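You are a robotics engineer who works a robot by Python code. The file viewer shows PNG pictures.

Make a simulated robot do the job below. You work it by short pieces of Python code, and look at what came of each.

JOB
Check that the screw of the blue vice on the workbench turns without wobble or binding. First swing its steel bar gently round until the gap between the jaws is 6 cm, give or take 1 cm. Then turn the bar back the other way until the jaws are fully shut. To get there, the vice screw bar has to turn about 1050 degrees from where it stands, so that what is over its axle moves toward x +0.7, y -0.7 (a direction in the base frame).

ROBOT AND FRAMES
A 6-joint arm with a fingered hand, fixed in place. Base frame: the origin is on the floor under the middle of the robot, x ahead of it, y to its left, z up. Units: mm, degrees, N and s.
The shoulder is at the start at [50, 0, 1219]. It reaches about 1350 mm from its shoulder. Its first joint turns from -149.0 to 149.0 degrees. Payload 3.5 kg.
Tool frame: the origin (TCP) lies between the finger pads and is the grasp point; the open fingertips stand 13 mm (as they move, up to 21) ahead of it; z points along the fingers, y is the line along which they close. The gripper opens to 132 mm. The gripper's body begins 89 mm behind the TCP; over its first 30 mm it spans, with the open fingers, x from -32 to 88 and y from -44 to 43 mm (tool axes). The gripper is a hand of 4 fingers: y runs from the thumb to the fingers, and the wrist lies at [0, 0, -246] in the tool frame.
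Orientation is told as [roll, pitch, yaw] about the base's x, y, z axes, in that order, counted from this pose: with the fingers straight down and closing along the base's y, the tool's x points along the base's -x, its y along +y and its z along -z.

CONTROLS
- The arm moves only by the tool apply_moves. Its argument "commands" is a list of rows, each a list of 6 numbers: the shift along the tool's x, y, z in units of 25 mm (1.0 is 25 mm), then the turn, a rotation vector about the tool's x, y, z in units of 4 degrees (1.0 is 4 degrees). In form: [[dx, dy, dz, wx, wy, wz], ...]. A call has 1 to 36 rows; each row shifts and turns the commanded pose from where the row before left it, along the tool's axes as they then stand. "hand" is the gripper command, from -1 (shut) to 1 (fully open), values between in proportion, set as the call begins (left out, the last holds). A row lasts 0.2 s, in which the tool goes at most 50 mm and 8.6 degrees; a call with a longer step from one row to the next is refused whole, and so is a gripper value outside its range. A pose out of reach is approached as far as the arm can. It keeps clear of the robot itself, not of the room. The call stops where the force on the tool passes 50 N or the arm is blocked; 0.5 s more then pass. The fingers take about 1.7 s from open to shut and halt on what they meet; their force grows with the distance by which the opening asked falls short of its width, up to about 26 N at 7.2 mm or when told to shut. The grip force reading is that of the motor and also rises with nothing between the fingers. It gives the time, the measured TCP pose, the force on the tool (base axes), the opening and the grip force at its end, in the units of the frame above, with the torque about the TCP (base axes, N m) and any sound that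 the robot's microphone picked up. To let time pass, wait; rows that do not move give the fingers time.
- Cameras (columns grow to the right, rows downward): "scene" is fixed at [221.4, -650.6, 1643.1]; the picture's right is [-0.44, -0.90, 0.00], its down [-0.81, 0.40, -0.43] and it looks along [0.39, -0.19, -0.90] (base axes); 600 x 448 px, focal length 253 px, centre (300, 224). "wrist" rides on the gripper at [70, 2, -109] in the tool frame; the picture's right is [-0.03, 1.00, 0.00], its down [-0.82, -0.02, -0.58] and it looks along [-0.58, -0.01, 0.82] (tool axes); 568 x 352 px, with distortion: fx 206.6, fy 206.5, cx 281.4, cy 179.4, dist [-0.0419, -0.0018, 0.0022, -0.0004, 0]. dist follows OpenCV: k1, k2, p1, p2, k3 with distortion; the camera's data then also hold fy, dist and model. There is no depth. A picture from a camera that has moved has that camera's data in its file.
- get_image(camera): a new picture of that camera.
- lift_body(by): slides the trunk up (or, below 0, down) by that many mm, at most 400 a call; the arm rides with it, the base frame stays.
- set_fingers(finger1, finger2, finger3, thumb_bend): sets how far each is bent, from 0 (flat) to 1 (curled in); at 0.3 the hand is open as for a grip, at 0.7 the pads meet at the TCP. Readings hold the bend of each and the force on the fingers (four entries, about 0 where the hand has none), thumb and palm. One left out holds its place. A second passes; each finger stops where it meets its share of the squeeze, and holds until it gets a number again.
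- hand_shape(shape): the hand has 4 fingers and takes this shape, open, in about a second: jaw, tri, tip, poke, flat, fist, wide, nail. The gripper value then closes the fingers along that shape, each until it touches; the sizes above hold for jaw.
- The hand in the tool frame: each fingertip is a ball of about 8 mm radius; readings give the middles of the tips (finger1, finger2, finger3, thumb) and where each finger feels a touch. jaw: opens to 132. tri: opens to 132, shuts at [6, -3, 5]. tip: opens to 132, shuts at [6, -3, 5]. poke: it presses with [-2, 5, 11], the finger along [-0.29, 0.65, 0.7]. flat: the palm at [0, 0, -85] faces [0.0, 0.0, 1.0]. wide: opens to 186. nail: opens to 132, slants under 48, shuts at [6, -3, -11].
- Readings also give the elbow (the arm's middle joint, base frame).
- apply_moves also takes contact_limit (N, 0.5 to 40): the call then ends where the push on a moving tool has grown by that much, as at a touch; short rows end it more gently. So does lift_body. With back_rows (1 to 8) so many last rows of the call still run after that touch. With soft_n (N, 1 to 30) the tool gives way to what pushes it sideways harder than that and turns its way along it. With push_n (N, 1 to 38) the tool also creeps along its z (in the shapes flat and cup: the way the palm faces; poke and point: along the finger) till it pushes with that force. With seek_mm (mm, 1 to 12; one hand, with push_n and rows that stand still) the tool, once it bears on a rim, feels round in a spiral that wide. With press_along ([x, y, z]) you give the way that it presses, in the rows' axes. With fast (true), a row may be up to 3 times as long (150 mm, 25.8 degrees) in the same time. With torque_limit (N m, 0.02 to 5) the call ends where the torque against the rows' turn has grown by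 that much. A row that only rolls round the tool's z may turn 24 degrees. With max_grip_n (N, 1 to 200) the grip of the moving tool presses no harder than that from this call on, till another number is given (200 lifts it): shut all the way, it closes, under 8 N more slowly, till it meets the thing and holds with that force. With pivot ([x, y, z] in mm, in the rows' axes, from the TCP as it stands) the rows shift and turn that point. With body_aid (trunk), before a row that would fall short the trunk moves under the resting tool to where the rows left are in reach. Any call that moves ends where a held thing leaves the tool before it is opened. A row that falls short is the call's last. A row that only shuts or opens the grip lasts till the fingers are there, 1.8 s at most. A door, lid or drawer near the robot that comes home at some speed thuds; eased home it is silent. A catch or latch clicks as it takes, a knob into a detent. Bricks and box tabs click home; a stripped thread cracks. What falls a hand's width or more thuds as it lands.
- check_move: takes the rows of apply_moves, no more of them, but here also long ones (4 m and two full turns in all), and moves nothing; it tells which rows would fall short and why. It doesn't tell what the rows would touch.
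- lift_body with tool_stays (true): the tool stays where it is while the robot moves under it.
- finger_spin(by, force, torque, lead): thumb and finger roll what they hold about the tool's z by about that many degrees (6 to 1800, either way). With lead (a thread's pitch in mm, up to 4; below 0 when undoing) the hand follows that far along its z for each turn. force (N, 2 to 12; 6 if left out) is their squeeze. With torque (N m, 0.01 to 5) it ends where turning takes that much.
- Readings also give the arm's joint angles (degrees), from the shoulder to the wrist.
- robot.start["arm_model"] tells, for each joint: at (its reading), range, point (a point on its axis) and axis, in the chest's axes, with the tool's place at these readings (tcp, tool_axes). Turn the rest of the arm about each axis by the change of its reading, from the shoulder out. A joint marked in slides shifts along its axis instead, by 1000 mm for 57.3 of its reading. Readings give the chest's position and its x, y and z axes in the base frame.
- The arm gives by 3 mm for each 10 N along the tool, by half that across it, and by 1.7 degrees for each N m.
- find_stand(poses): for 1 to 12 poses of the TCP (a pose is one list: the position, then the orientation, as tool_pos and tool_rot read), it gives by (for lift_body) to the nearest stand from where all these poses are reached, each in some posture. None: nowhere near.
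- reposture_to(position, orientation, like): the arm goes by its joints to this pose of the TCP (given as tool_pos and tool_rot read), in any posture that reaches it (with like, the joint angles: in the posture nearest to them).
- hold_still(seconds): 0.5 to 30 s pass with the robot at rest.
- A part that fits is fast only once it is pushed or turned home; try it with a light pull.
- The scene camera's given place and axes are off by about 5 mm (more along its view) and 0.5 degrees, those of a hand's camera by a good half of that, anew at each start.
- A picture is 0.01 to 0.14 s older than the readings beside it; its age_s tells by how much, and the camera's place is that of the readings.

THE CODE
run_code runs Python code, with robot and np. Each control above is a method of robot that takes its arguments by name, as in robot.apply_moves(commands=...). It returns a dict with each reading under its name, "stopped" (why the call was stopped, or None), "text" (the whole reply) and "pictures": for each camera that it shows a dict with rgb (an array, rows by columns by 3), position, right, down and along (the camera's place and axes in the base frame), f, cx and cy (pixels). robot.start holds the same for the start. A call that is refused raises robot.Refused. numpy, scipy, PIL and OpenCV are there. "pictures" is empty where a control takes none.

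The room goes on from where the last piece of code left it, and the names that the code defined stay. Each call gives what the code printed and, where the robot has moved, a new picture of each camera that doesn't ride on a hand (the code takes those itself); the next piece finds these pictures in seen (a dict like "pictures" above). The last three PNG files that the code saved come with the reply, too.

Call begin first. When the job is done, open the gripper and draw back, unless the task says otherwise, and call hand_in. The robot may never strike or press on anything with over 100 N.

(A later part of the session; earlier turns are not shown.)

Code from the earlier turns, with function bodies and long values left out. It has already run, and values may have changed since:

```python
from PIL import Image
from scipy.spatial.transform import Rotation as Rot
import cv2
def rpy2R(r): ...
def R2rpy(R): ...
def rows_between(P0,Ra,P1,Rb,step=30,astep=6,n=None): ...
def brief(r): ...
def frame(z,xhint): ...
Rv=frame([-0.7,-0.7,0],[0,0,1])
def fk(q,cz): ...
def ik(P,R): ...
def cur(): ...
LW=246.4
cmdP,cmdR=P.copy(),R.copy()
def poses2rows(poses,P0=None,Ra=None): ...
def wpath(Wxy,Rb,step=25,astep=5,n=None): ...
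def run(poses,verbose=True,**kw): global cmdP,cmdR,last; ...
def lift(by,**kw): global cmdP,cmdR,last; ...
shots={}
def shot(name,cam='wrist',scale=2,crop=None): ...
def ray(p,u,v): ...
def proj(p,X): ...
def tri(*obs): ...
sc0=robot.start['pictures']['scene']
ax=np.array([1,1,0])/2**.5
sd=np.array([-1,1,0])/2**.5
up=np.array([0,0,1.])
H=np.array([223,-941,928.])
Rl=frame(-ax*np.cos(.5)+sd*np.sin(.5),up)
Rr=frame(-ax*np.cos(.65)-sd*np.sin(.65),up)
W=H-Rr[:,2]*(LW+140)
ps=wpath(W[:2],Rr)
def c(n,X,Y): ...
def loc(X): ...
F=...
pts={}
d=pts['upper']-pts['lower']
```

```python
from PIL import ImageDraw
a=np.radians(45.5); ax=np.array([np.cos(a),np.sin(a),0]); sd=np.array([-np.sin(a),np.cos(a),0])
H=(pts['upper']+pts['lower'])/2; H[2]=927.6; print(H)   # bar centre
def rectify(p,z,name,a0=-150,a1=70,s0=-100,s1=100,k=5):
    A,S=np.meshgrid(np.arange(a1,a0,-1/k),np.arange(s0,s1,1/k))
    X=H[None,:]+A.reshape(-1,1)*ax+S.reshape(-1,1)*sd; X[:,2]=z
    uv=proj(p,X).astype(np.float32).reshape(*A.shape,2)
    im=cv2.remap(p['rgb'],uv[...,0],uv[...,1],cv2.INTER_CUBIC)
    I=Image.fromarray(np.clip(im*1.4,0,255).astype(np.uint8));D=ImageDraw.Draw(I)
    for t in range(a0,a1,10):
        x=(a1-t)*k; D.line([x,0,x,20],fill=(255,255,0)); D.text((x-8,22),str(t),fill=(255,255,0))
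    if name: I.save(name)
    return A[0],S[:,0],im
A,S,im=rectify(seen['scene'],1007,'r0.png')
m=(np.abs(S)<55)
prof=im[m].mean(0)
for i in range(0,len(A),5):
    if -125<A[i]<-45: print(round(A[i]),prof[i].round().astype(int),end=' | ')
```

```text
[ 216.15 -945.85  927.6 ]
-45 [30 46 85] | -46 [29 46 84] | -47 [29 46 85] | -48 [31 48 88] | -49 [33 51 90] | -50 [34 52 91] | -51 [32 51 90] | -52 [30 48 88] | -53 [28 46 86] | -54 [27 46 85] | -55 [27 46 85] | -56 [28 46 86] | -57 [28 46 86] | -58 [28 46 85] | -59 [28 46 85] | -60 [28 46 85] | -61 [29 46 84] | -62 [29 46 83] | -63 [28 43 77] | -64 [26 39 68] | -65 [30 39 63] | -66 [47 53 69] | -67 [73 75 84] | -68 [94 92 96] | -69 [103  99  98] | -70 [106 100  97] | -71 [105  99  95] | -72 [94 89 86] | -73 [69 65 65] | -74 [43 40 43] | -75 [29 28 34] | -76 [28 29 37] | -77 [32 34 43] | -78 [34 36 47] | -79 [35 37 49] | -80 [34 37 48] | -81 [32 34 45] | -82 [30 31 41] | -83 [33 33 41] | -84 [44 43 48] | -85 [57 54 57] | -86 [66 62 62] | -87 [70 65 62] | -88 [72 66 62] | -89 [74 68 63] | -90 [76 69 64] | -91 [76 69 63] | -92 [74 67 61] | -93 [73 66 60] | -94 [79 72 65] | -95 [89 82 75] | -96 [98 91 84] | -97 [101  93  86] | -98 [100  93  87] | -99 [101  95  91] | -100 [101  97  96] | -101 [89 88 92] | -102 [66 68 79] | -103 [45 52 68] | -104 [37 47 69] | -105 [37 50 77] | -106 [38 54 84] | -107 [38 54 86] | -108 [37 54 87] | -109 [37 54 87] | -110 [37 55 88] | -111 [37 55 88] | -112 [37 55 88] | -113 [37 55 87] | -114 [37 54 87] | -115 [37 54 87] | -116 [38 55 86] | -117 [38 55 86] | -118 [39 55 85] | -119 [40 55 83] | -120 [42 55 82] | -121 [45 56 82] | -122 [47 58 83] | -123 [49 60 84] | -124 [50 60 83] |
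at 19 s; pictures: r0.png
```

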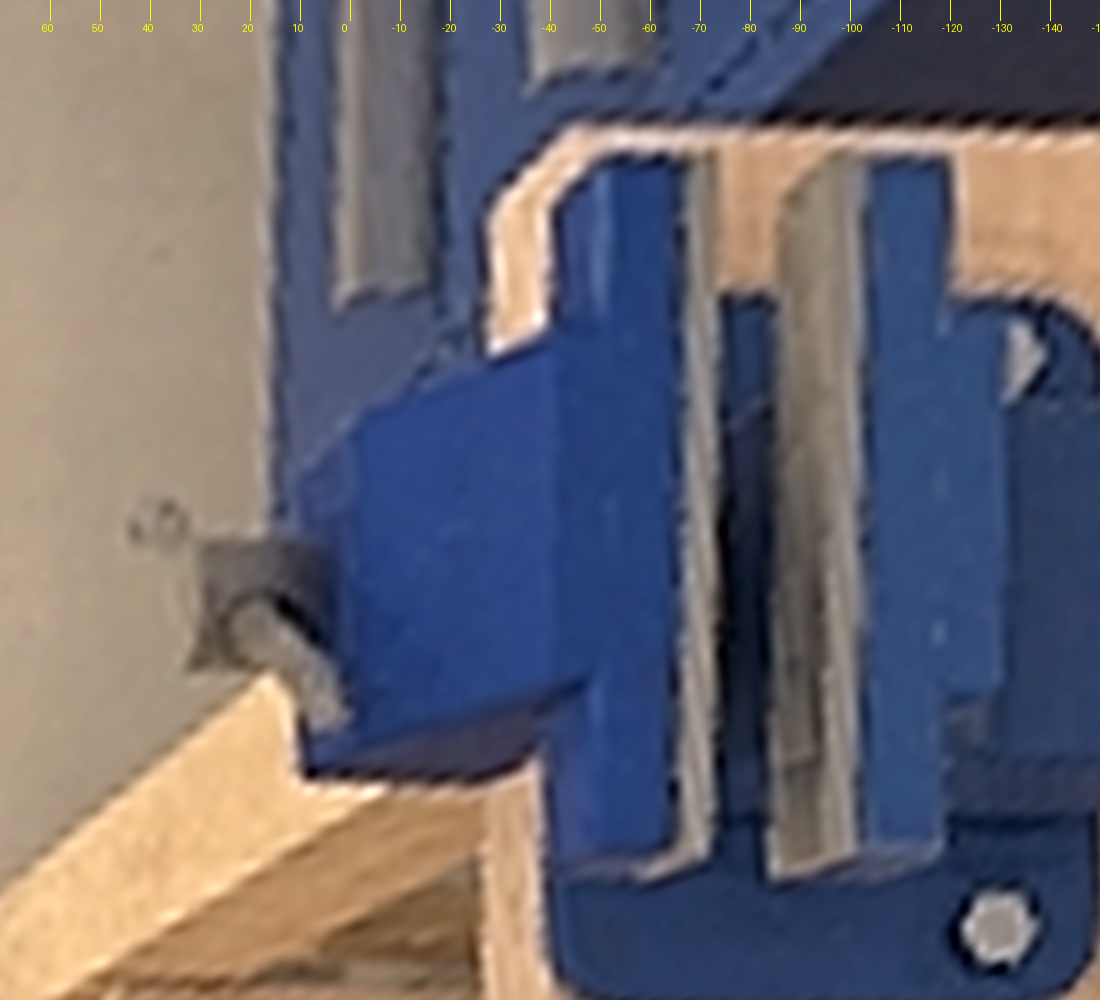

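```python
a=np.radians(45.2); ax=np.array([np.cos(a),np.sin(a),0]); sd=np.array([-np.sin(a),np.cos(a),0])
Rv=frame(-ax,up)
def Rroll(deg): return Rv@Rot.from_rotvec([0,0,np.radians(deg)]).as_matrix()
W=H+ax*(LW+110); run(wpath(W[:2],Rv),hand=0.42)
lift(H[2]-cmdP[2])
last=robot.hold_still(seconds=0.5); print(last['text']); print(cmdP)
shot('w6',scale=2)
```

```text
t 21.4 stop None pos [295.0, -866.3, 1049.9] rot [-163.6, 89.7, -118.3] F [0.0, -0.5, 0.3] T [0.0, 0.03, 0.04] J [58.8, 0.0, 8.4, 10.4, 89.6, 75.8, 0.2] chest 1048.9
t 23.1 stop None pos [293.3, -868.0, 927.5] rot [-166.1, 89.6, -120.7] F [-0.4, -0.1, 0.7] T [0.0, 0.04, -0.02] J [58.9, 0.0, 8.4, 10.3, 89.6, 75.7, 0.2] chest 925.6
time_s: 23.6
tool_pos: [293.0, -867.2, 927.8]
tool_rot: [-164.6, 89.6, -119.0]
contact_force: [0.3, -0.3, 0.2]
mean force: [0.14, -0.11, -0.49]
torque: [0.03, 0.02, 0.03]
grip_width: 91.8
finger_force: 0.2
shape: jaw
bend: [0.42, 0.42, 0.42, 0.42]
finger forces: [0.0, 0.0, 0.0, 0.0, 0.0, 0.1]
fingertips: [[17.7, 53.5, 4.7], [-17.8, 54.1, 5.0], [-18.3, -55.2, 5.3], [18.4, -53.7, 4.8]]
joint angles: [58.9, 0.0, 8.4, 10.3, 89.6, 75.7, 0.2]
elbow: [413.3, -604.8, 925.7]
trunk travel left (down, up): [-592.0, 378.0]
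chest position: [-0.2, 0.5, 927.5]
chest axes: [[1.0, 0.0, 0.0], [0.0, 1.0, 0.0], [0.0, 0.0, 1.0]]
[ 293.65976273 -867.79722021  927.6       ]
at 24 s; pictures: scene, w6.png
```

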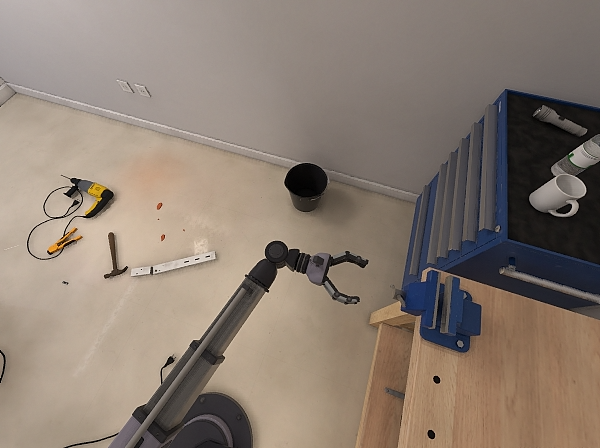

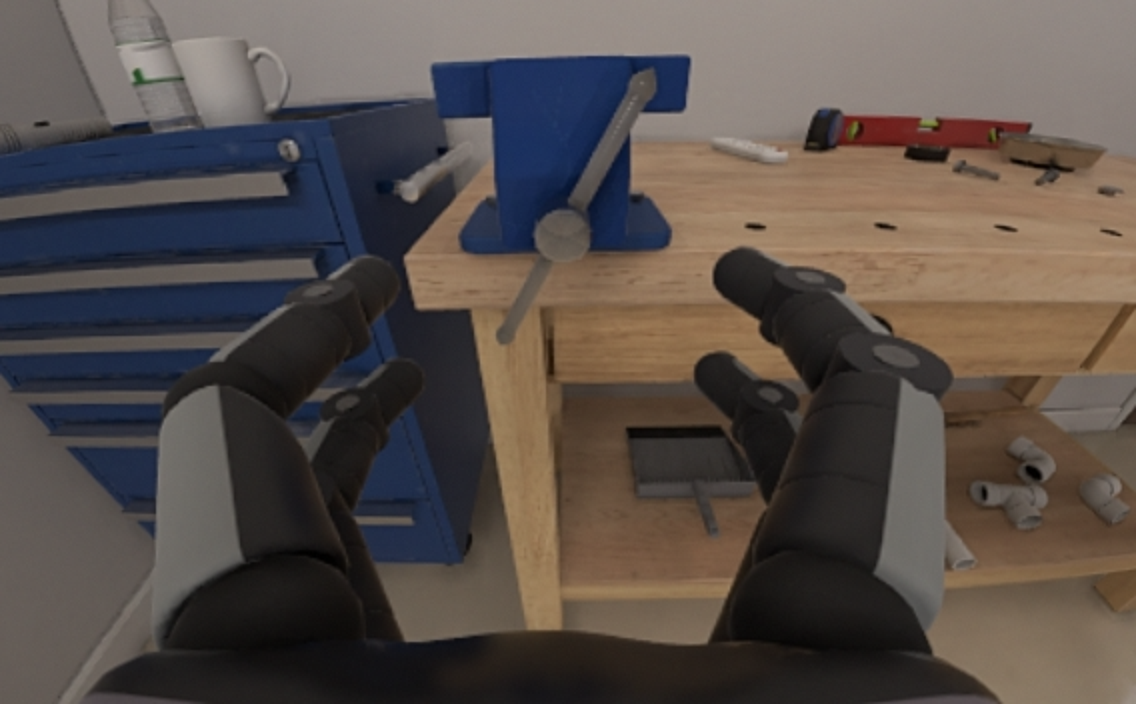

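```python
roll=0.
def axial(d,roll_):  # TCP d in front of H along the axis
    P=H+ax*d; return (P,Rroll(roll_))
dcur=110.
def apath(d1,r1,dstep=15,rstep=15):
    n=max(1,int(np.ceil(max(abs(d1-dcur)/dstep,abs(r1-roll)/rstep))))
    return [axial(dcur+(d1-dcur)*i/n,roll+(r1-roll)*i/n) for i in range(1,n+1)]
def go(d1,r1,dstep=15,rstep=15,**kw):
    global dcur,roll
    ok=run(apath(d1,r1,dstep,rstep),**kw)
    if ok: dcur,roll=d1,r1
    else:
        dcur=float((cmdP-H)@ax); roll=last['joint angles'][6]
    return ok
print(robot.check_move(commands=poses2rows(apath(50,168)))['text'])
print(robot.check_move(commands=poses2rows(apath(50,-168)))['text'])
go(50,0); robot.hold_still(seconds=.5); shot('a0',scale=4,crop=(180,20,380,220))
go(50,-120); robot.hold_still(seconds=.5); shot('a1',scale=4,crop=(180,20,380,220))
go(50,120); robot.hold_still(seconds=.5); shot('a2',scale=4,crop=(180,20,380,220))
```

```text
every row is in reach
fingertips at the last pose, as now bent (base frame): [[283.0, -948.0, 899.0], [288.0, -953.0, 934.0], [213.0, -878.0, 957.0], [208.0, -873.0, 922.0]]
every row is in reach
fingertips at the last pose, as now bent (base frame): [[288.0, -953.0, 922.0], [283.0, -948.0, 957.0], [207.0, -873.0, 934.0], [213.0, -879.0, 899.0]]
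t 24.8 stop None pos [250.5, -908.3, 928.3] rot [-164.1, 89.6, -118.5] F [0.0, 0.3, 0.3] T [-0.01, -0.03, 0.04] J [63.0, 0.0, 8.9, 10.8, 89.6, 71.6, 0.2] chest 927.5
t 27.2 stop None pos [250.9, -908.7, 927.5] rot [90.2, -30.2, 135.0] F [-0.5, -0.2, 0.0] T [0.0, -0.01, -0.04] J [63.0, 0.0, 9.0, 10.8, 89.7, 71.8, -120.1] chest 927.5
t 31.4 stop None pos [252.5, -909.9, 928.3] rot [-90.5, -30.1, -44.4] F [0.5, 0.7, -0.7] T [0.03, -0.01, 0.03] J [62.9, 0.0, 9.1, 10.6, 89.6, 71.7, 120.3] chest 927.1
at 32 s; pictures: scene, a0.png, a1.png, a2.png
```

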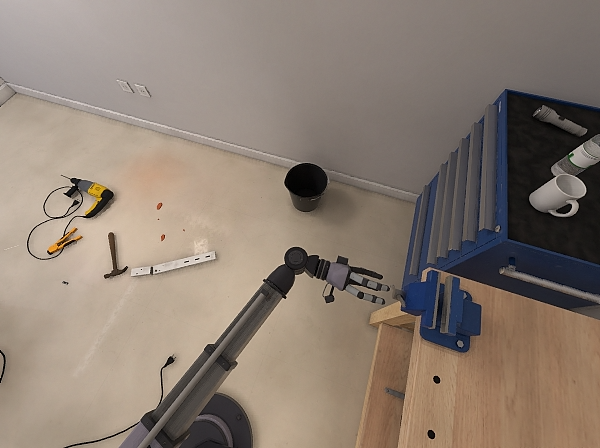

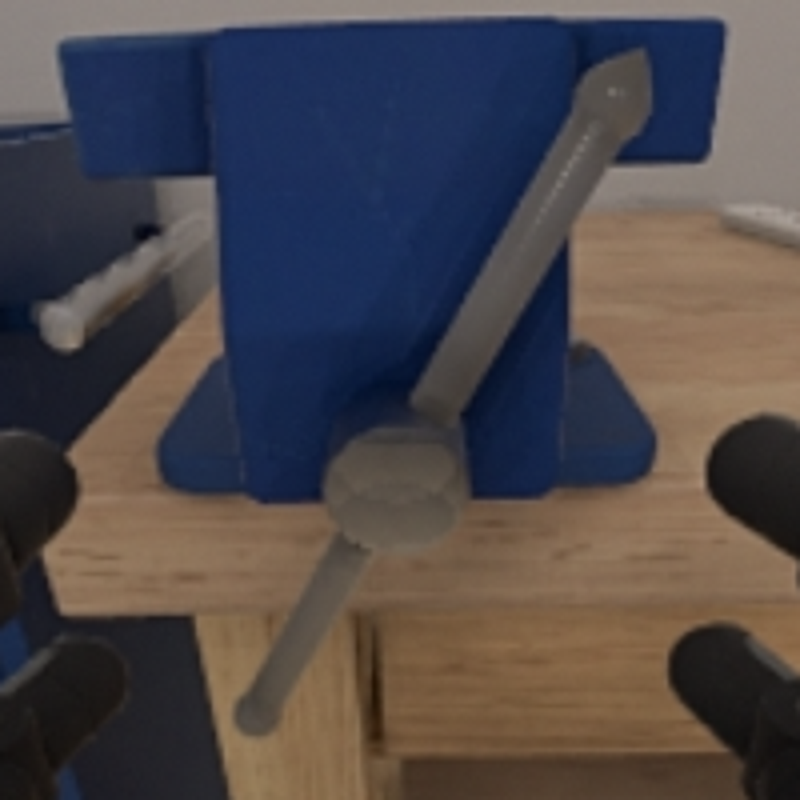

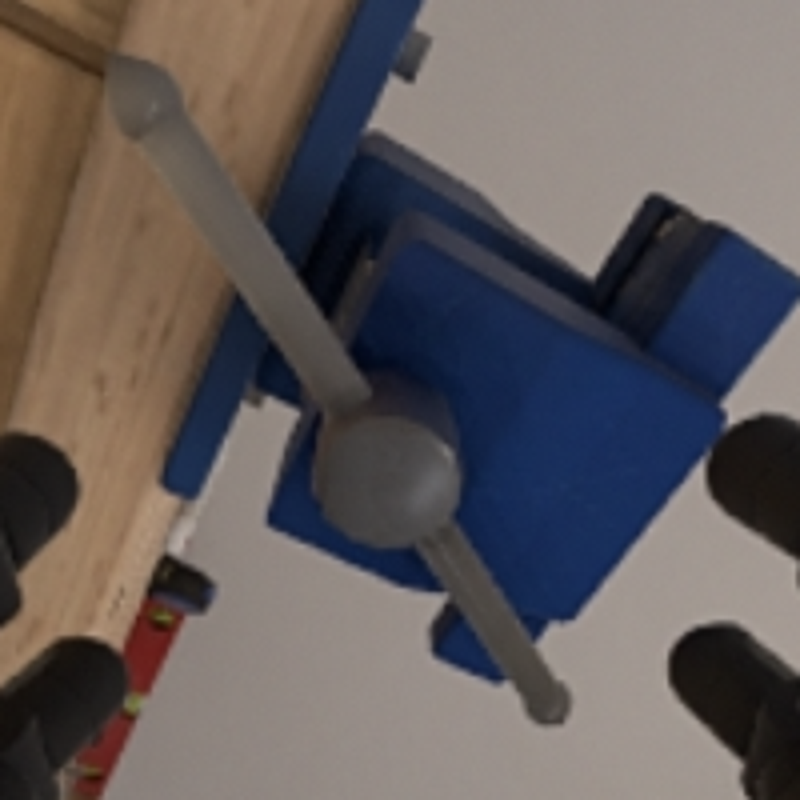

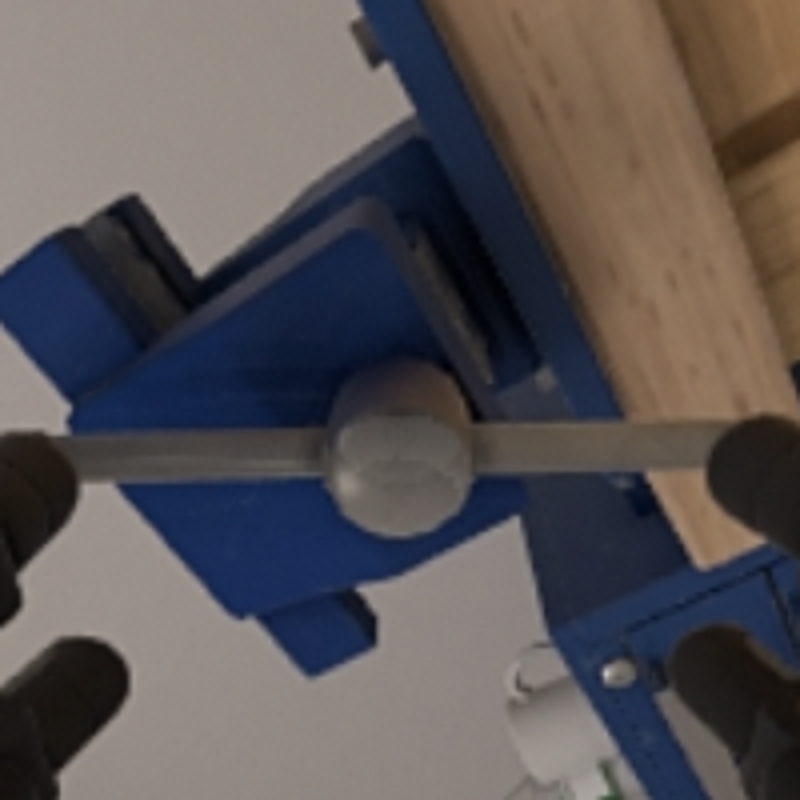

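```python
def c4(n,X,Y): return (shots[n],180+(X+.5)/4-.5,20+(Y+.5)/4-.5)
X,e=tri(c4('a0',396,489),c4('a1',387,481),c4('a2',400,474)); print(X,e,loc(X))
X,e=tri(c4('a0',613,95),c4('a1',546,703),c('w4',516,371),c('w5',545,405)); print('up',X,e,loc(X))
X,e=tri(c4('a0',257,715),c4('a1',145,98),c('w4',394,630),c('w5',424,565)); print('lo',X,e,loc(X))
X,e=tri(c4('a0',250,502),c4('a1',415,237),c4('a2',520,517)); print('bodyL',X,e,loc(X))
X,e=tri(c4('a0',557,496),c4('a1',270,522),c4('a2',365,222)); print('bodyR',X,e,loc(X))
```

```text
[ 219.8 -938.4  925. ] [1.2, 2.4, 2.7] [ 7.9  2.7 -2.6]
up [ 186.3 -919.8  991. ] [0.7, 3.6, 2.1, 2.9] [-2.5 39.5 63.4]
lo [ 242.3 -972.   859. ] [0.9, 1.9, 0.7, 1.7] [ -0.1 -37.  -68.6]
bodyL [ 225.9 -983.8  911.3] [1.8, 3.3, 4.8] [-20.1 -33.7 -16.3]
bodyR [ 171.5 -933.8  909.6] [1.8, 1.8, 3.3] [-22.9  40.2 -18. ]
at 32 s; pictures: none, as the robot has not moved
```

```python
H=H+1.5*sd-1*ax
lift(-1.6); H[2]=cmdP[2]
go(40,168)
ok=go(-3,168,dstep=5,contact_limit=5)
shot('b0')
if ok:
    for rr in (156,150,144,138,130):
        ok=go(-3,rr,rstep=3,torque_limit=1.0)
        print('   torque about axis',round(float(np.array(last['torque'])@ax),3),last['finger forces'],last['fingertips'])
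        if not ok: break
shot('b1')
```

```text
t 32.5 stop None pos [252.7, -910.2, 927.0] rot [-90.3, -30.0, -44.5] F [-0.7, 0.2, 0.3] T [-0.01, 0.03, 0.02] J [62.9, 0.0, 9.1, 10.6, 89.7, 71.6, 120.0] chest 927.1
Traceback (most recent call last):
  File "code17", line 4, in <module>
    go(40,168)
    ~~^^^^^^^^
  File "code15", line 11, in go
    ok=run(apath(d1,r1,dstep,rstep),**kw)
  File "code8", line 24, in run
    last=robot.apply_moves(commands=poses2rows(ch),**kw)
Refused: row 1 steps farther than a row can; nothing moved
at 33 s; pictures: scene
```

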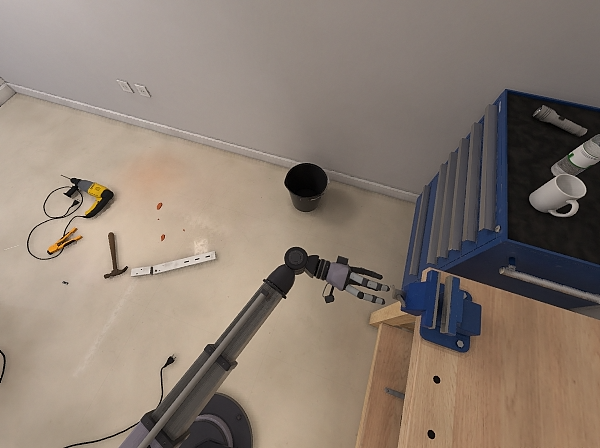

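```python
go(40,168,rstep=8); print(loc(last['tool_pos']))
ok=go(-2,168,dstep=5,contact_limit=5); print(loc(last['tool_pos']))
shot('b0')
if ok:
    for rr in (156,150,144,138,130):
        ok=go(-2,rr,rstep=3,torque_limit=1.0)
        print('   torque about axis',round(float(np.array(last['torque'])@ax),3),last['finger forces'],last['fingertips'])
        if not ok: break
shot('b1')
```

```text
t 34.1 stop None pos [244.5, -916.8, 926.8] rot [-91.2, -78.3, -43.7] F [0.9, 1.0, -0.5] T [0.0, 0.01, -0.04] J [63.6, 0.0, 9.2, 10.7, 89.7, 71.2, 168.4] chest 927.1
[41.6 -1.1  0.8]
t 36.3 stop None pos [212.9, -946.3, 926.1] rot [-92.2, -78.0, -42.8] F [-0.6, 0.2, -0.1] T [0.01, -0.01, -0.01] J [66.4, 0.0, 9.6, 11.1, 89.5, 68.5, 168.3] chest 923.7
[-1.6  0.5  0.1]
t 37.5 stop None pos [212.7, -946.5, 926.0] rot [-91.1, -65.8, -43.8] F [-0.3, 0.2, 0.3] T [0.02, 0.0, -0.04] J [66.4, 0.0, 9.6, 11.1, 89.5, 68.3, 155.9] chest 923.6
   torque about axis 0.014 [0.0, 0.0, 0.0, 0.1, 0.0, 0.0] [[17.7, 53.5, 4.7], [-17.8, 54.1, 5.0], [-18.3, -55.2, 5.3], [18.4, -53.7, 4.8]]
t 38.3 stop None pos [212.6, -946.9, 927.0] rot [-90.4, -60.0, -44.3] F [0.4, 0.3, 0.3] T [-0.04, -0.02, -0.01] J [66.5, 0.0, 9.6, 11.1, 89.8, 68.3, 150.0] chest 926.2
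   torque about axis -0.042 [0.3, 0.0, 0.6, 0.0, 0.0, 0.0] [[17.7, 53.5, 4.7], [-17.8, 54.1, 5.0], [-18.3, -55.2, 5.3], [18.4, -53.7, 4.8]]
t 39.0 stop None pos [212.5, -946.9, 927.1] rot [-90.4, -54.1, -44.5] F [-0.2, 0.1, -0.7] T [-0.07, -0.08, -0.02] J [66.5, 0.0, 9.6, 11.1, 89.7, 68.2, 144.2] chest 926.2
   torque about axis -0.106 [0.8, 0.1, 0.9, 0.1, 0.1, 0.0] [[17.8, 54.9, 5.6], [-17.8, 54.1, 5.0], [-18.3, -55.2, 5.3], [18.4, -53.7, 4.8]]
t 39.9 stop None pos [212.9, -946.2, 926.0] rot [-90.2, -48.1, -44.5] F [-1.5, -1.4, 0.5] T [-0.07, -0.09, 0.0] J [66.4, 0.0, 9.6, 11.1, 89.8, 68.3, 138.2] chest 926.2
   torque about axis -0.113 [0.6, 0.0, 1.3, 0.0, 0.0, 0.0] [[18.0, 55.4, 6.1], [-17.8, 54.1, 5.0], [-18.3, -55.2, 5.3], [18.4, -53.7, 4.8]]
t 41.0 stop None pos [212.4, -946.5, 925.7] rot [-90.0, -40.2, -44.5] F [-0.2, -1.0, 0.6] T [-0.06, -0.04, -0.01] J [66.4, 0.0, 9.6, 11.1, 89.9, 68.2, 130.2] chest 926.2
   torque about axis -0.071 [0.8, 0.0, 0.6, 0.1, 0.1, 0.0] [[18.1, 54.8, 4.5], [-17.8, 54.1, 5.0], [-17.7, -54.1, 6.0], [18.4, -53.7, 4.8]]
at 41 s; pictures: scene, b0.png, b1.png
```

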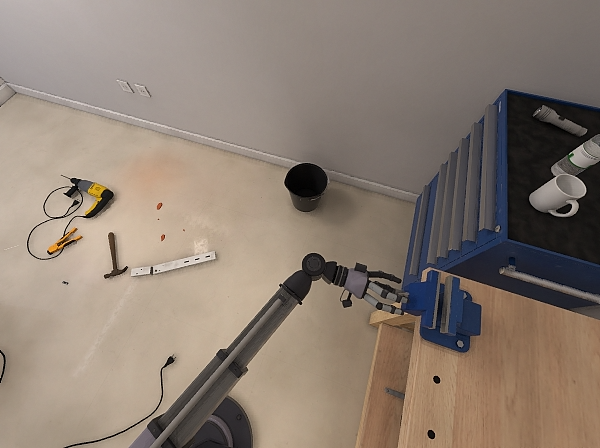

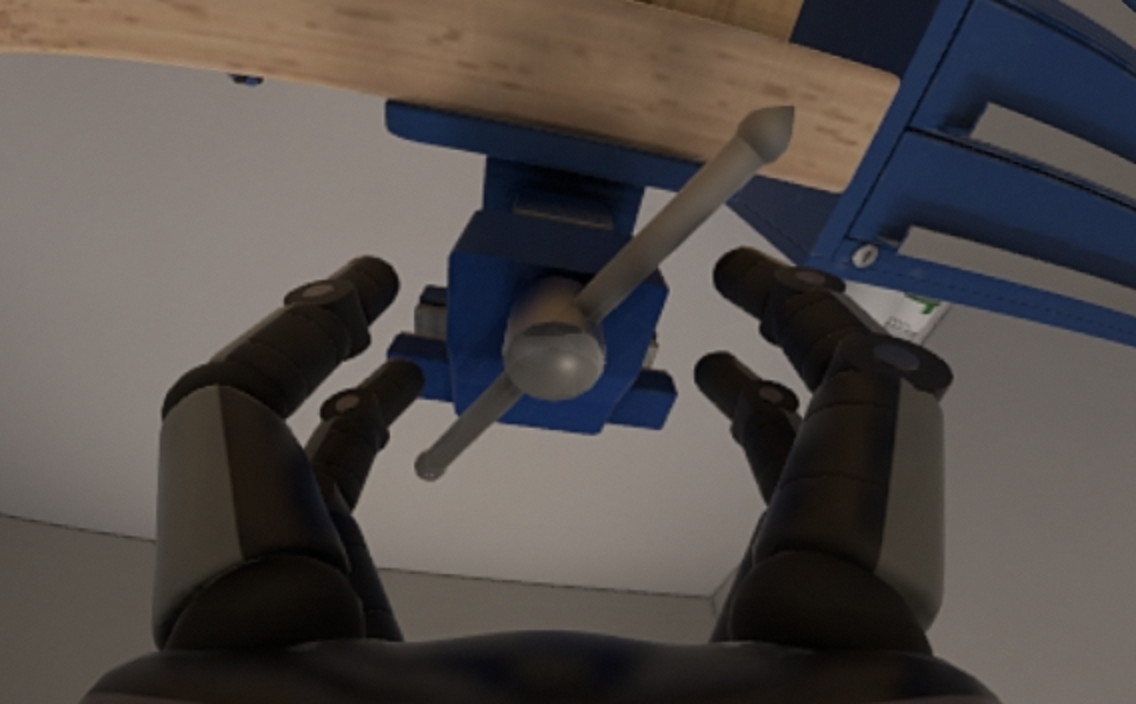

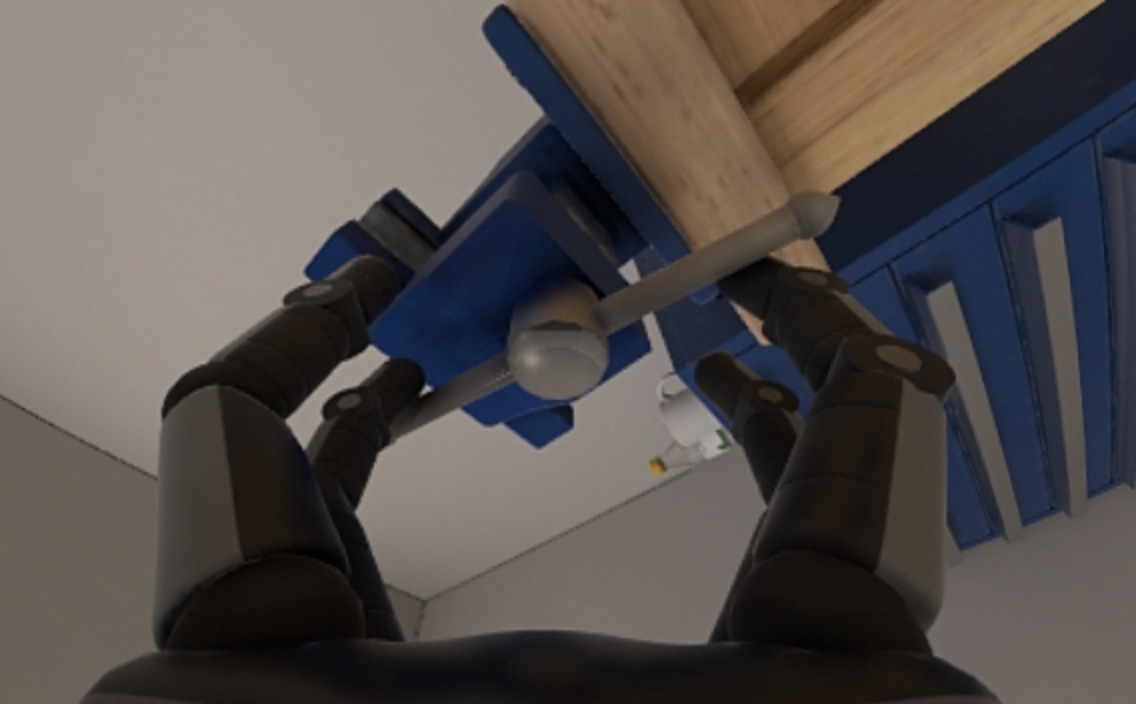

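```python
LEAD=13.0; CONT=59.
phi0=210.; phi=130+CONT   # bar angle, clockwise from top as seen from the front (unwrapped)
turned=phi0-phi           # opening angle so far
log=[]
def dbar(t): return t/360*LEAD
def push(r1,sign,chunk=60,rstep=6,tl=0.6):
    # sign +1 opens (roll falls), -1 shuts; begins in touch with the bar
    global turned
    while abs(r1-roll)>0.5:
        r0=roll; rr=r0+np.clip(r1-r0,-chunk,chunk)
        ok=go(-2+dbar(turned+(r0-rr)),rr,rstep=rstep,torque_limit=tl,verbose=False)
        turned+=r0-roll
        T=float(np.array(last['torque'])@ax); log.append((turned,T))
        print('turned %.0f roll %.0f T %.2f'%(turned,roll,T),'F',last['contact_force'],'ff',last['finger forces'][:4],'loc',loc(last['tool_pos']),last['stopped'])
        if not ok: return False
    return True
push(-168,1)
shot('b2')
```

```text
turned 81 roll 70 T -0.06 F [0.2, -0.2, -0.1] ff [0.8, 0.0, 0.2, 0.0] loc [2.4 1.2 0.7] None
turned 141 roll 10 T -0.08 F [-0.4, 1.1, -0.7] ff [1.3, 0.0, 0.6, 0.1] loc [3.5 0.5 0.5] None
turned 201 roll -50 T -0.10 F [0.6, 0.5, 0.3] ff [1.0, 0.0, 0.8, 0.0] loc [ 6.  -1.2  0.4] None
turned 261 roll -110 T -0.02 F [0.2, 0.3, 0.1] ff [0.3, 0.1, 0.6, 0.0] loc [ 7.9 -1.2 -0.6] None
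turned 319 roll -168 T -0.09 F [0.1, 0.4, -1.1] ff [0.6, 0.0, 0.9, 0.0] loc [8.3 1.2 1.4] None
at 53 s; pictures: scene, b2.png
```

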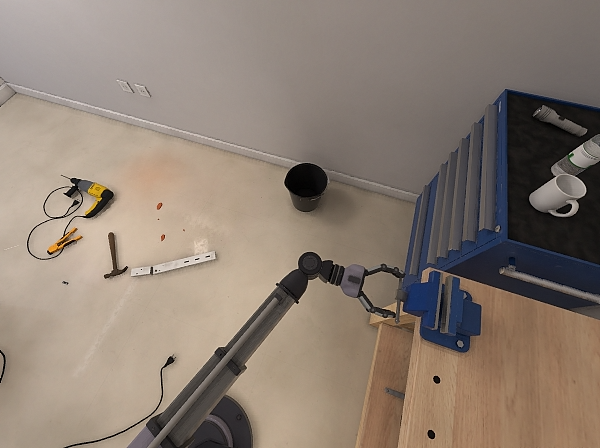

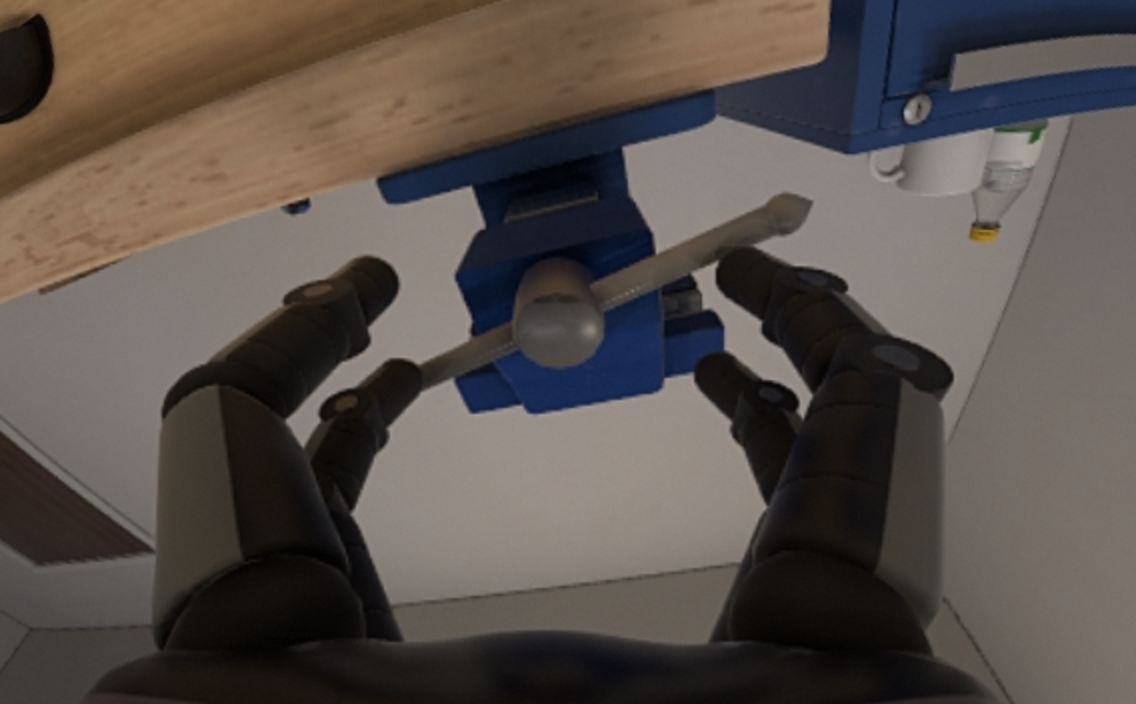

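```python
A,S,im1=rectify(seen['scene'],1007,None); _,_,im0=rectify(sc0,1007,None)
def profile(im):
    m=(np.abs(S)<55); return im[m].mean(0)
p0,p1=profile(im0),profile(im1)
I=Image.fromarray(np.clip(np.vstack([im0[100:600],im1[100:600]])*1.4,0,255).astype(np.uint8)); D=ImageDraw.Draw(I)
for t in range(-150,70,10):
    x=(70-t)*5; D.line([x,490,x,510],fill=(255,255,0)); D.text((x-8,512),str(t),fill=(255,255,0))
I.save('r1.png')
for i in range(0,len(A),5):
    if -115<A[i]<-45: print(round(A[i]),int(p0[i,0]),int(p1[i,0]),end=' | ')
def hubdepth(p,u,v):
    o,d=ray(p,u,v); # closest point to the screw axis
    M=np.column_stack([d,-ax]); t=np.linalg.lstsq(M,H-o,rcond=None)[0]; return t[1]
print(); print(hubdepth(shots['b0'],277,180),hubdepth(shots['b1'],279,180),hubdepth(shots['b2'],279,166))
```

```text
-45 29 30 | -46 29 28 | -47 31 28 | -48 32 29 | -49 32 29 | -50 31 28 | -51 29 28 | -52 27 30 | -53 27 32 | -54 27 32 | -55 28 31 | -56 28 29 | -57 28 28 | -58 27 27 | -59 27 27 | -60 28 28 | -61 29 28 | -62 27 28 | -63 25 27 | -64 28 28 | -65 46 28 | -66 74 29 | -67 95 28 | -68 103 25 | -69 105 27 | -70 105 42 | -71 96 68 | -72 70 92 | -73 41 103 | -74 26 106 | -75 26 107 | -76 30 100 | -77 32 75 | -78 33 44 | -79 33 25 | -80 30 21 | -81 28 25 | -82 30 30 | -83 40 37 | -84 55 46 | -85 65 52 | -86 69 54 | -87 70 55 | -88 72 56 | -89 74 57 | -90 75 59 | -91 73 59 | -92 73 59 | -93 77 66 | -94 86 80 | -95 96 95 | -96 100 101 | -97 100 101 | -98 101 101 | -99 101 101 | -100 89 89 | -101 65 66 | -102 44 45 | -103 37 36 | -104 38 37 | -105 38 38 | -106 37 37 | -107 36 36 | -108 36 36 | -109 36 36 | -110 36 36 | -111 36 37 | -112 37 37 | -113 36 36 | -114 36 36 | 
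10.743373800872561 7.606777800735308 4.162391609698105
at 53 s; pictures: r1.png
```

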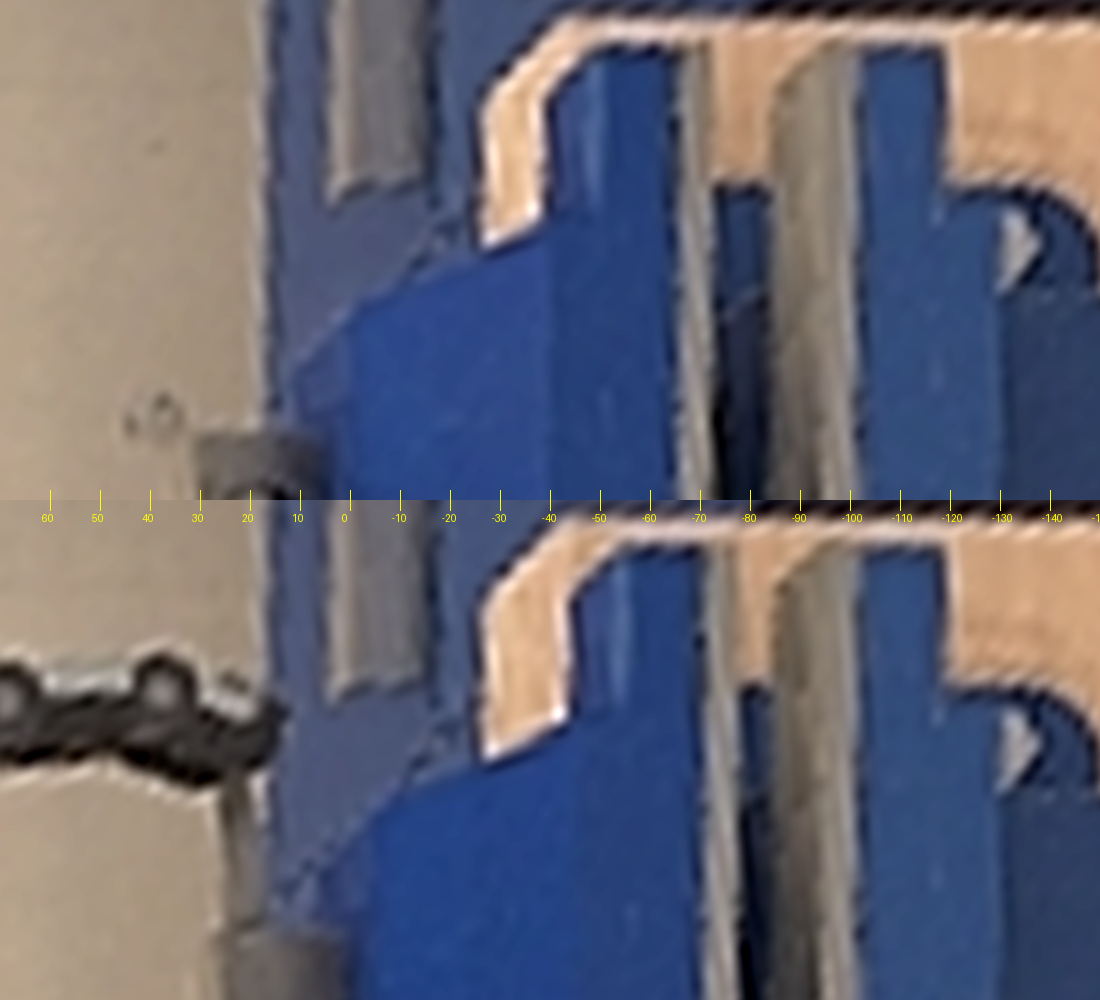

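```python
def onplane(p,u,v,d):
    o,r=ray(p,u,v); t=(d-(o-H)@ax)/(r@ax); X=o+t*r-H
    return np.degrees(np.arctan2(X@sd,X@up)).round(1),np.hypot(X@sd,X@up).round(1)
print('b0',onplane(shots['b0'],383,67,0),onplane(shots['b0'],214.5,232.5,0))
print('b1',onplane(shots['b1'],407,107,-0.3), 'roll 130')
print('b2',onplane(shots['b2'],394,107,-5.2),'roll -168')
go(dcur,-155,rstep=6); go(30,-155); go(30,-110+20,rstep=20)
robot.hold_still(seconds=.5); shot('c0')
```

```text
b0 (np.float64(-150.9), np.float64(74.9)) (np.float64(31.3), np.float64(78.9))
b1 (np.float64(-171.1), np.float64(75.9)) roll 130
b2 (np.float64(-105.2), np.float64(74.8)) roll -168
t 54.2 stop None pos [221.7, -939.3, 925.8] rot [90.7, -64.8, 134.7] F [0.4, 0.7, 0.1] T [0.0, -0.03, 0.02] J [65.7, 0.0, 9.7, 10.9, 89.7, 69.1, -154.7] chest 924.4
t 55.1 stop None pos [235.6, -923.2, 925.4] rot [90.7, -64.8, 134.5] F [0.4, 0.2, 0.4] T [0.03, -0.01, -0.02] J [64.4, 0.0, 9.5, 10.7, 89.6, 70.4, -154.8] chest 924.4
t 56.3 stop None pos [235.5, -924.5, 925.4] rot [90.3, 0.2, 135.3] F [-1.0, 0.8, -0.9] T [0.01, 0.0, -0.02] J [64.4, 0.0, 9.5, 10.7, 89.7, 70.4, -89.7] chest 924.4
at 57 s; pictures: scene, c0.png
```

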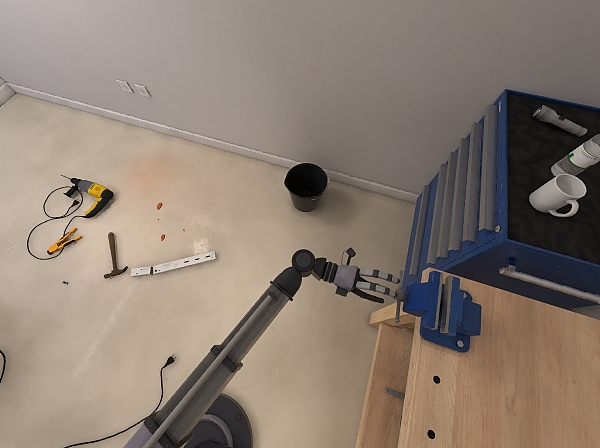

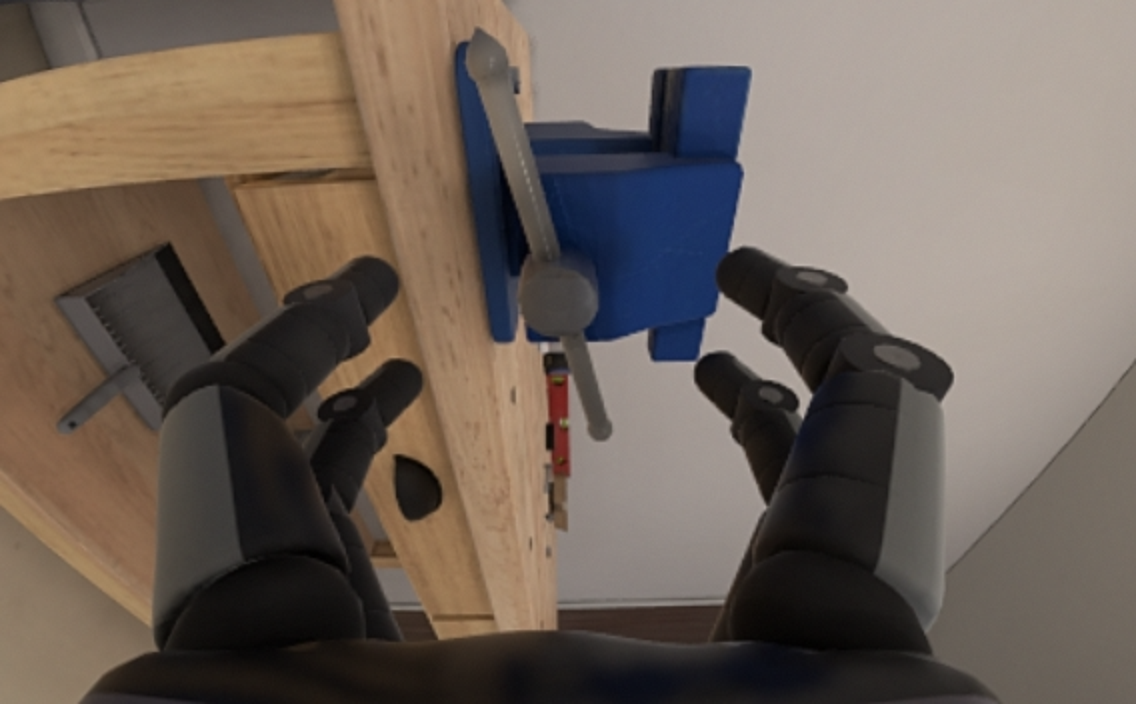

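```python
LEAD=5.95; phi=-105.; log=[]
def dbar(ph): return (ph-210)/360*LEAD
def stroke(sign,amount=180,base=None,chunk=90,tl=0.6,rstep=8):
    """sign +1: clockwise from the front (opens); -1 shuts"""
    global phi
    c0=(phi+sign*CONT)                      # roll at first touch, mod 180
    lo=-130 if sign>0 else -50
    c0=(c0-lo)%180+lo
    if sign>0 and c0+amount>168: c0-=180
    if sign<0 and c0-amount<-168: c0+=180
    s=c0-sign*24
    assert -169<s<169 and -169<c0+sign*amount<169,(s,c0)
    if dcur<dbar(phi)+27: assert go(dbar(phi)+30,roll,verbose=False)
    assert go(dcur,s,rstep=22,verbose=False)
    if not go(dbar(phi)-2,s,dstep=5,contact_limit=5,verbose=False): return False
    if not go(dcur,c0-sign*4,rstep=7,torque_limit=tl,verbose=False): return False
    p0=phi; done=0; out=[]
    while done<amount-.5:
        done=min(amount,done+chunk)
        ok=go(dbar(p0+sign*done)-2,c0+sign*done,rstep=rstep,torque_limit=tl,verbose=False)
        phi=p0+(roll-c0)
        T=float(np.array(last['torque'])@ax); log.append((phi,T))
        out.append('phi %.0f T %.2f F %.1f ff %s loc %s'%(phi,T,np.linalg.norm(last['contact_force']),last['finger forces'][:4],loc(last['tool_pos'])))
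        if not ok: print(' || '.join(out)); return False
    print(' || '.join(out))
    assert go(dcur,roll-sign*20,rstep=7,verbose=False)
    assert go(dbar(phi)+30,roll,verbose=False)
    return True
def gap(name=None):
    p=robot.get_image(camera='scene')['pictures']['scene']
    A,S,im=rectify(p,1007,name); m=np.abs(S)<55; pr=im[m].astype(float).mean(0)[:,0]
    # near edge of the moving jaw's steel plate (blue -> steel), and far edge of the fixed one
    i0=np.argmax(A<-15); i=i0+np.argmax(pr[i0:]>65)
    j=np.where((pr>68)&(A>-110))[0][-1]
    return round(A[i],1),round(A[j],1),round(A[i]-A[j]-14.2,1)
print(gap())
for k in range(2):
    if not stroke(+1): break
print(gap('r2.png')); shot('c1')
```

```text
(np.float64(-71.0), np.float64(-100.8), np.float64(15.6))
phi -15 T 0.05 F 0.4 ff [0.0, 0.5, 0.1, 0.0] loc [-5.9  0.3  0.2] || phi 75 T 0.13 F 1.7 ff [0.0, 0.5, 0.0, 0.0] loc [-6.1  0.3 -0.2]
phi 165 T 0.06 F 1.6 ff [0.0, 0.4, 0.0, 0.1] loc [-3.9 -0.1  0.4] || phi 255 T 0.10 F 0.6 ff [0.0, 0.2, 0.1, 0.0] loc [-2.1  0.6 -0.3]
(np.float64(-65.0), np.float64(-100.8), np.float64(21.6))
at 81 s; pictures: scene, r2.png, c1.png
```

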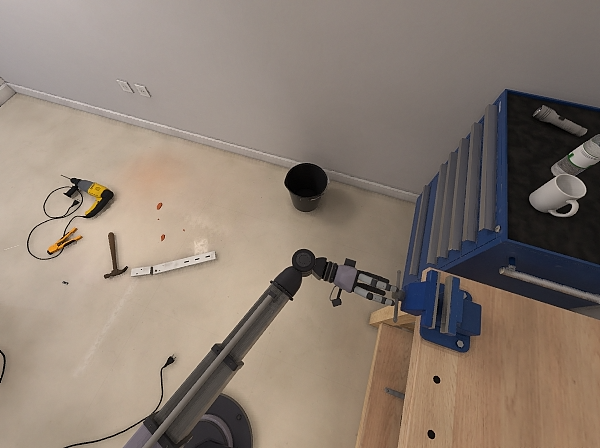

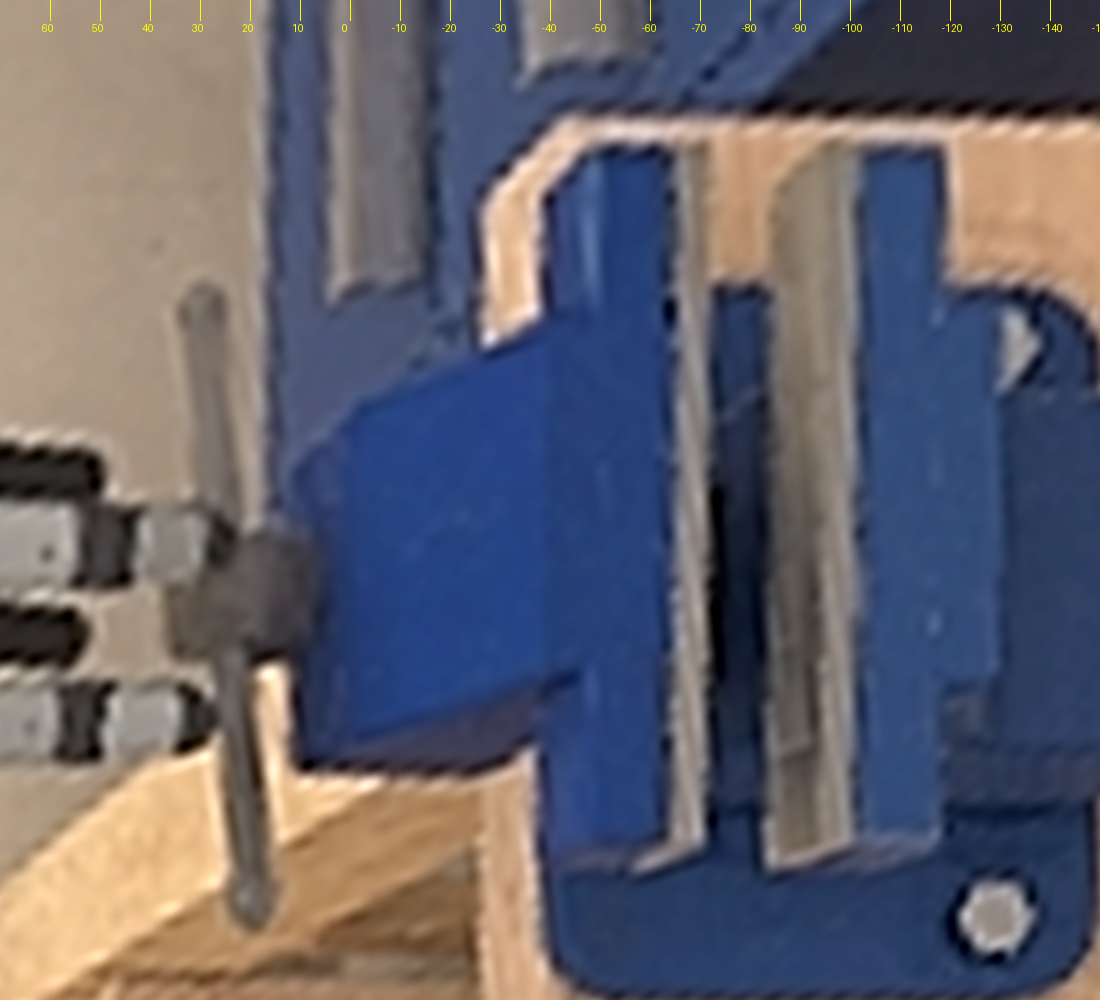

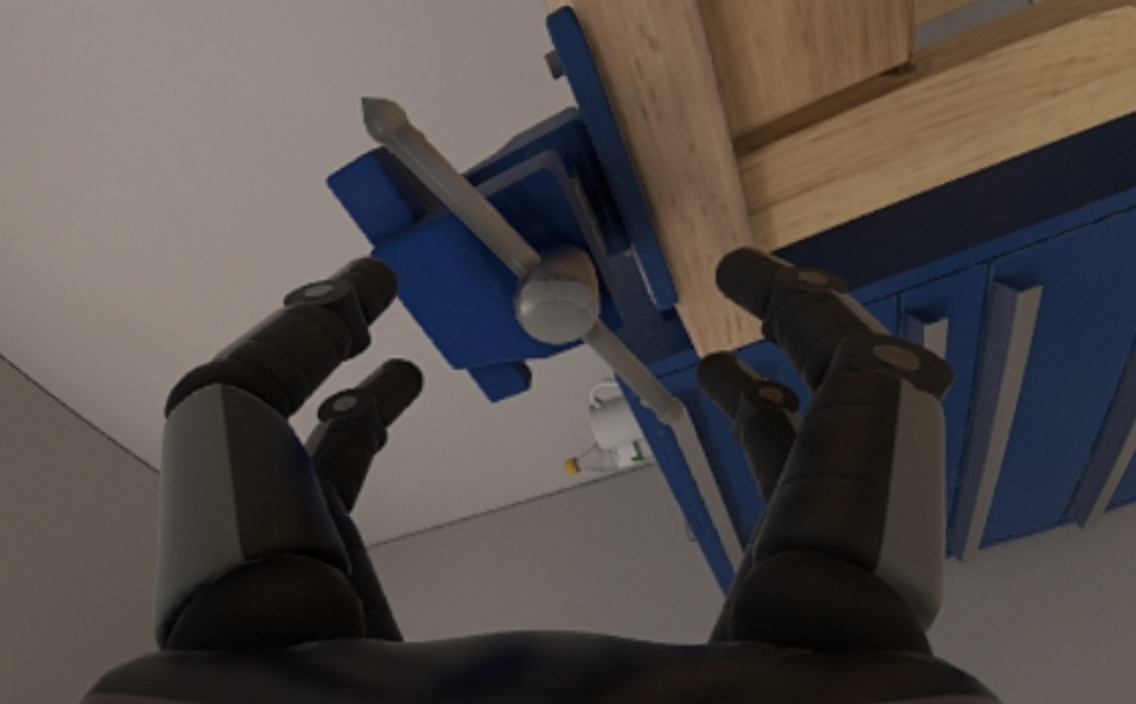

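```python
LEAD=6.0
print(onplane(shots['c1'],192,60,dbar(phi)),phi%180)
for k in range(6):
    if not stroke(+1): break
    if k%2: print(phi,gap())
print(gap('r2.png')); shot('c1')
```

```text
(np.float64(74.6), np.float64(79.4)) 75.0
phi 345 T 0.10 F 1.9 ff [0.0, 0.6, 0.0, 0.0] loc [-1.1 -1.   0.4] || phi 435 T 0.08 F 1.7 ff [0.1, 0.4, 0.0, 0.0] loc [-0.1 -0.6  0.5]
phi 525 T 0.07 F 1.3 ff [0.0, 0.1, 0.0, 0.0] loc [-0.2 -0.1  1.6] || phi 615 T 0.07 F 1.9 ff [0.0, 0.1, 0.0, 0.0] loc [ 1.5  0.3 -0.2]
615.0 (np.float64(-59.0), np.float64(-100.8), np.float64(27.6))
phi 705 T 0.05 F 1.0 ff [0.0, 0.1, 0.0, 0.0] loc [ 2.1  0.3 -0.6] || phi 795 T 0.06 F 1.1 ff [0.0, 0.4, 0.0, 0.0] loc [4.2 0.3 0. ]
phi 885 T 0.09 F 0.7 ff [0.0, 0.6, 0.0, 0.0] loc [ 3.8 -1.3  1.7] || phi 975 T 0.06 F 1.2 ff [0.0, 0.0, 0.0, 0.1] loc [ 6.9  0.7 -0.1]
975.0 (np.float64(-53.2), np.float64(-100.8), np.float64(33.4))
phi 1065 T 0.04 F 1.4 ff [0.0, 0.1, 0.1, 0.0] loc [8.9 0.9 0.5] || phi 1155 T 0.11 F 1.3 ff [0.0, 0.3, 0.1, 0.1] loc [ 8.6 -1.2 -0.2]
phi 1245 T 0.12 F 2.1 ff [0.0, 0.4, 0.1, 0.0] loc [ 9.4 -1.5  0.5] || phi 1335 T 0.06 F 0.9 ff [0.0, 0.3, 0.1, 0.1] loc [11.3  1.   0. ]
1335.0 (np.float64(-47.2), np.float64(-100.8), np.float64(39.4))
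(np.float64(-47.2), np.float64(-100.8), np.float64(39.4))
at 157 s; pictures: scene, r2.png, c1.png
```

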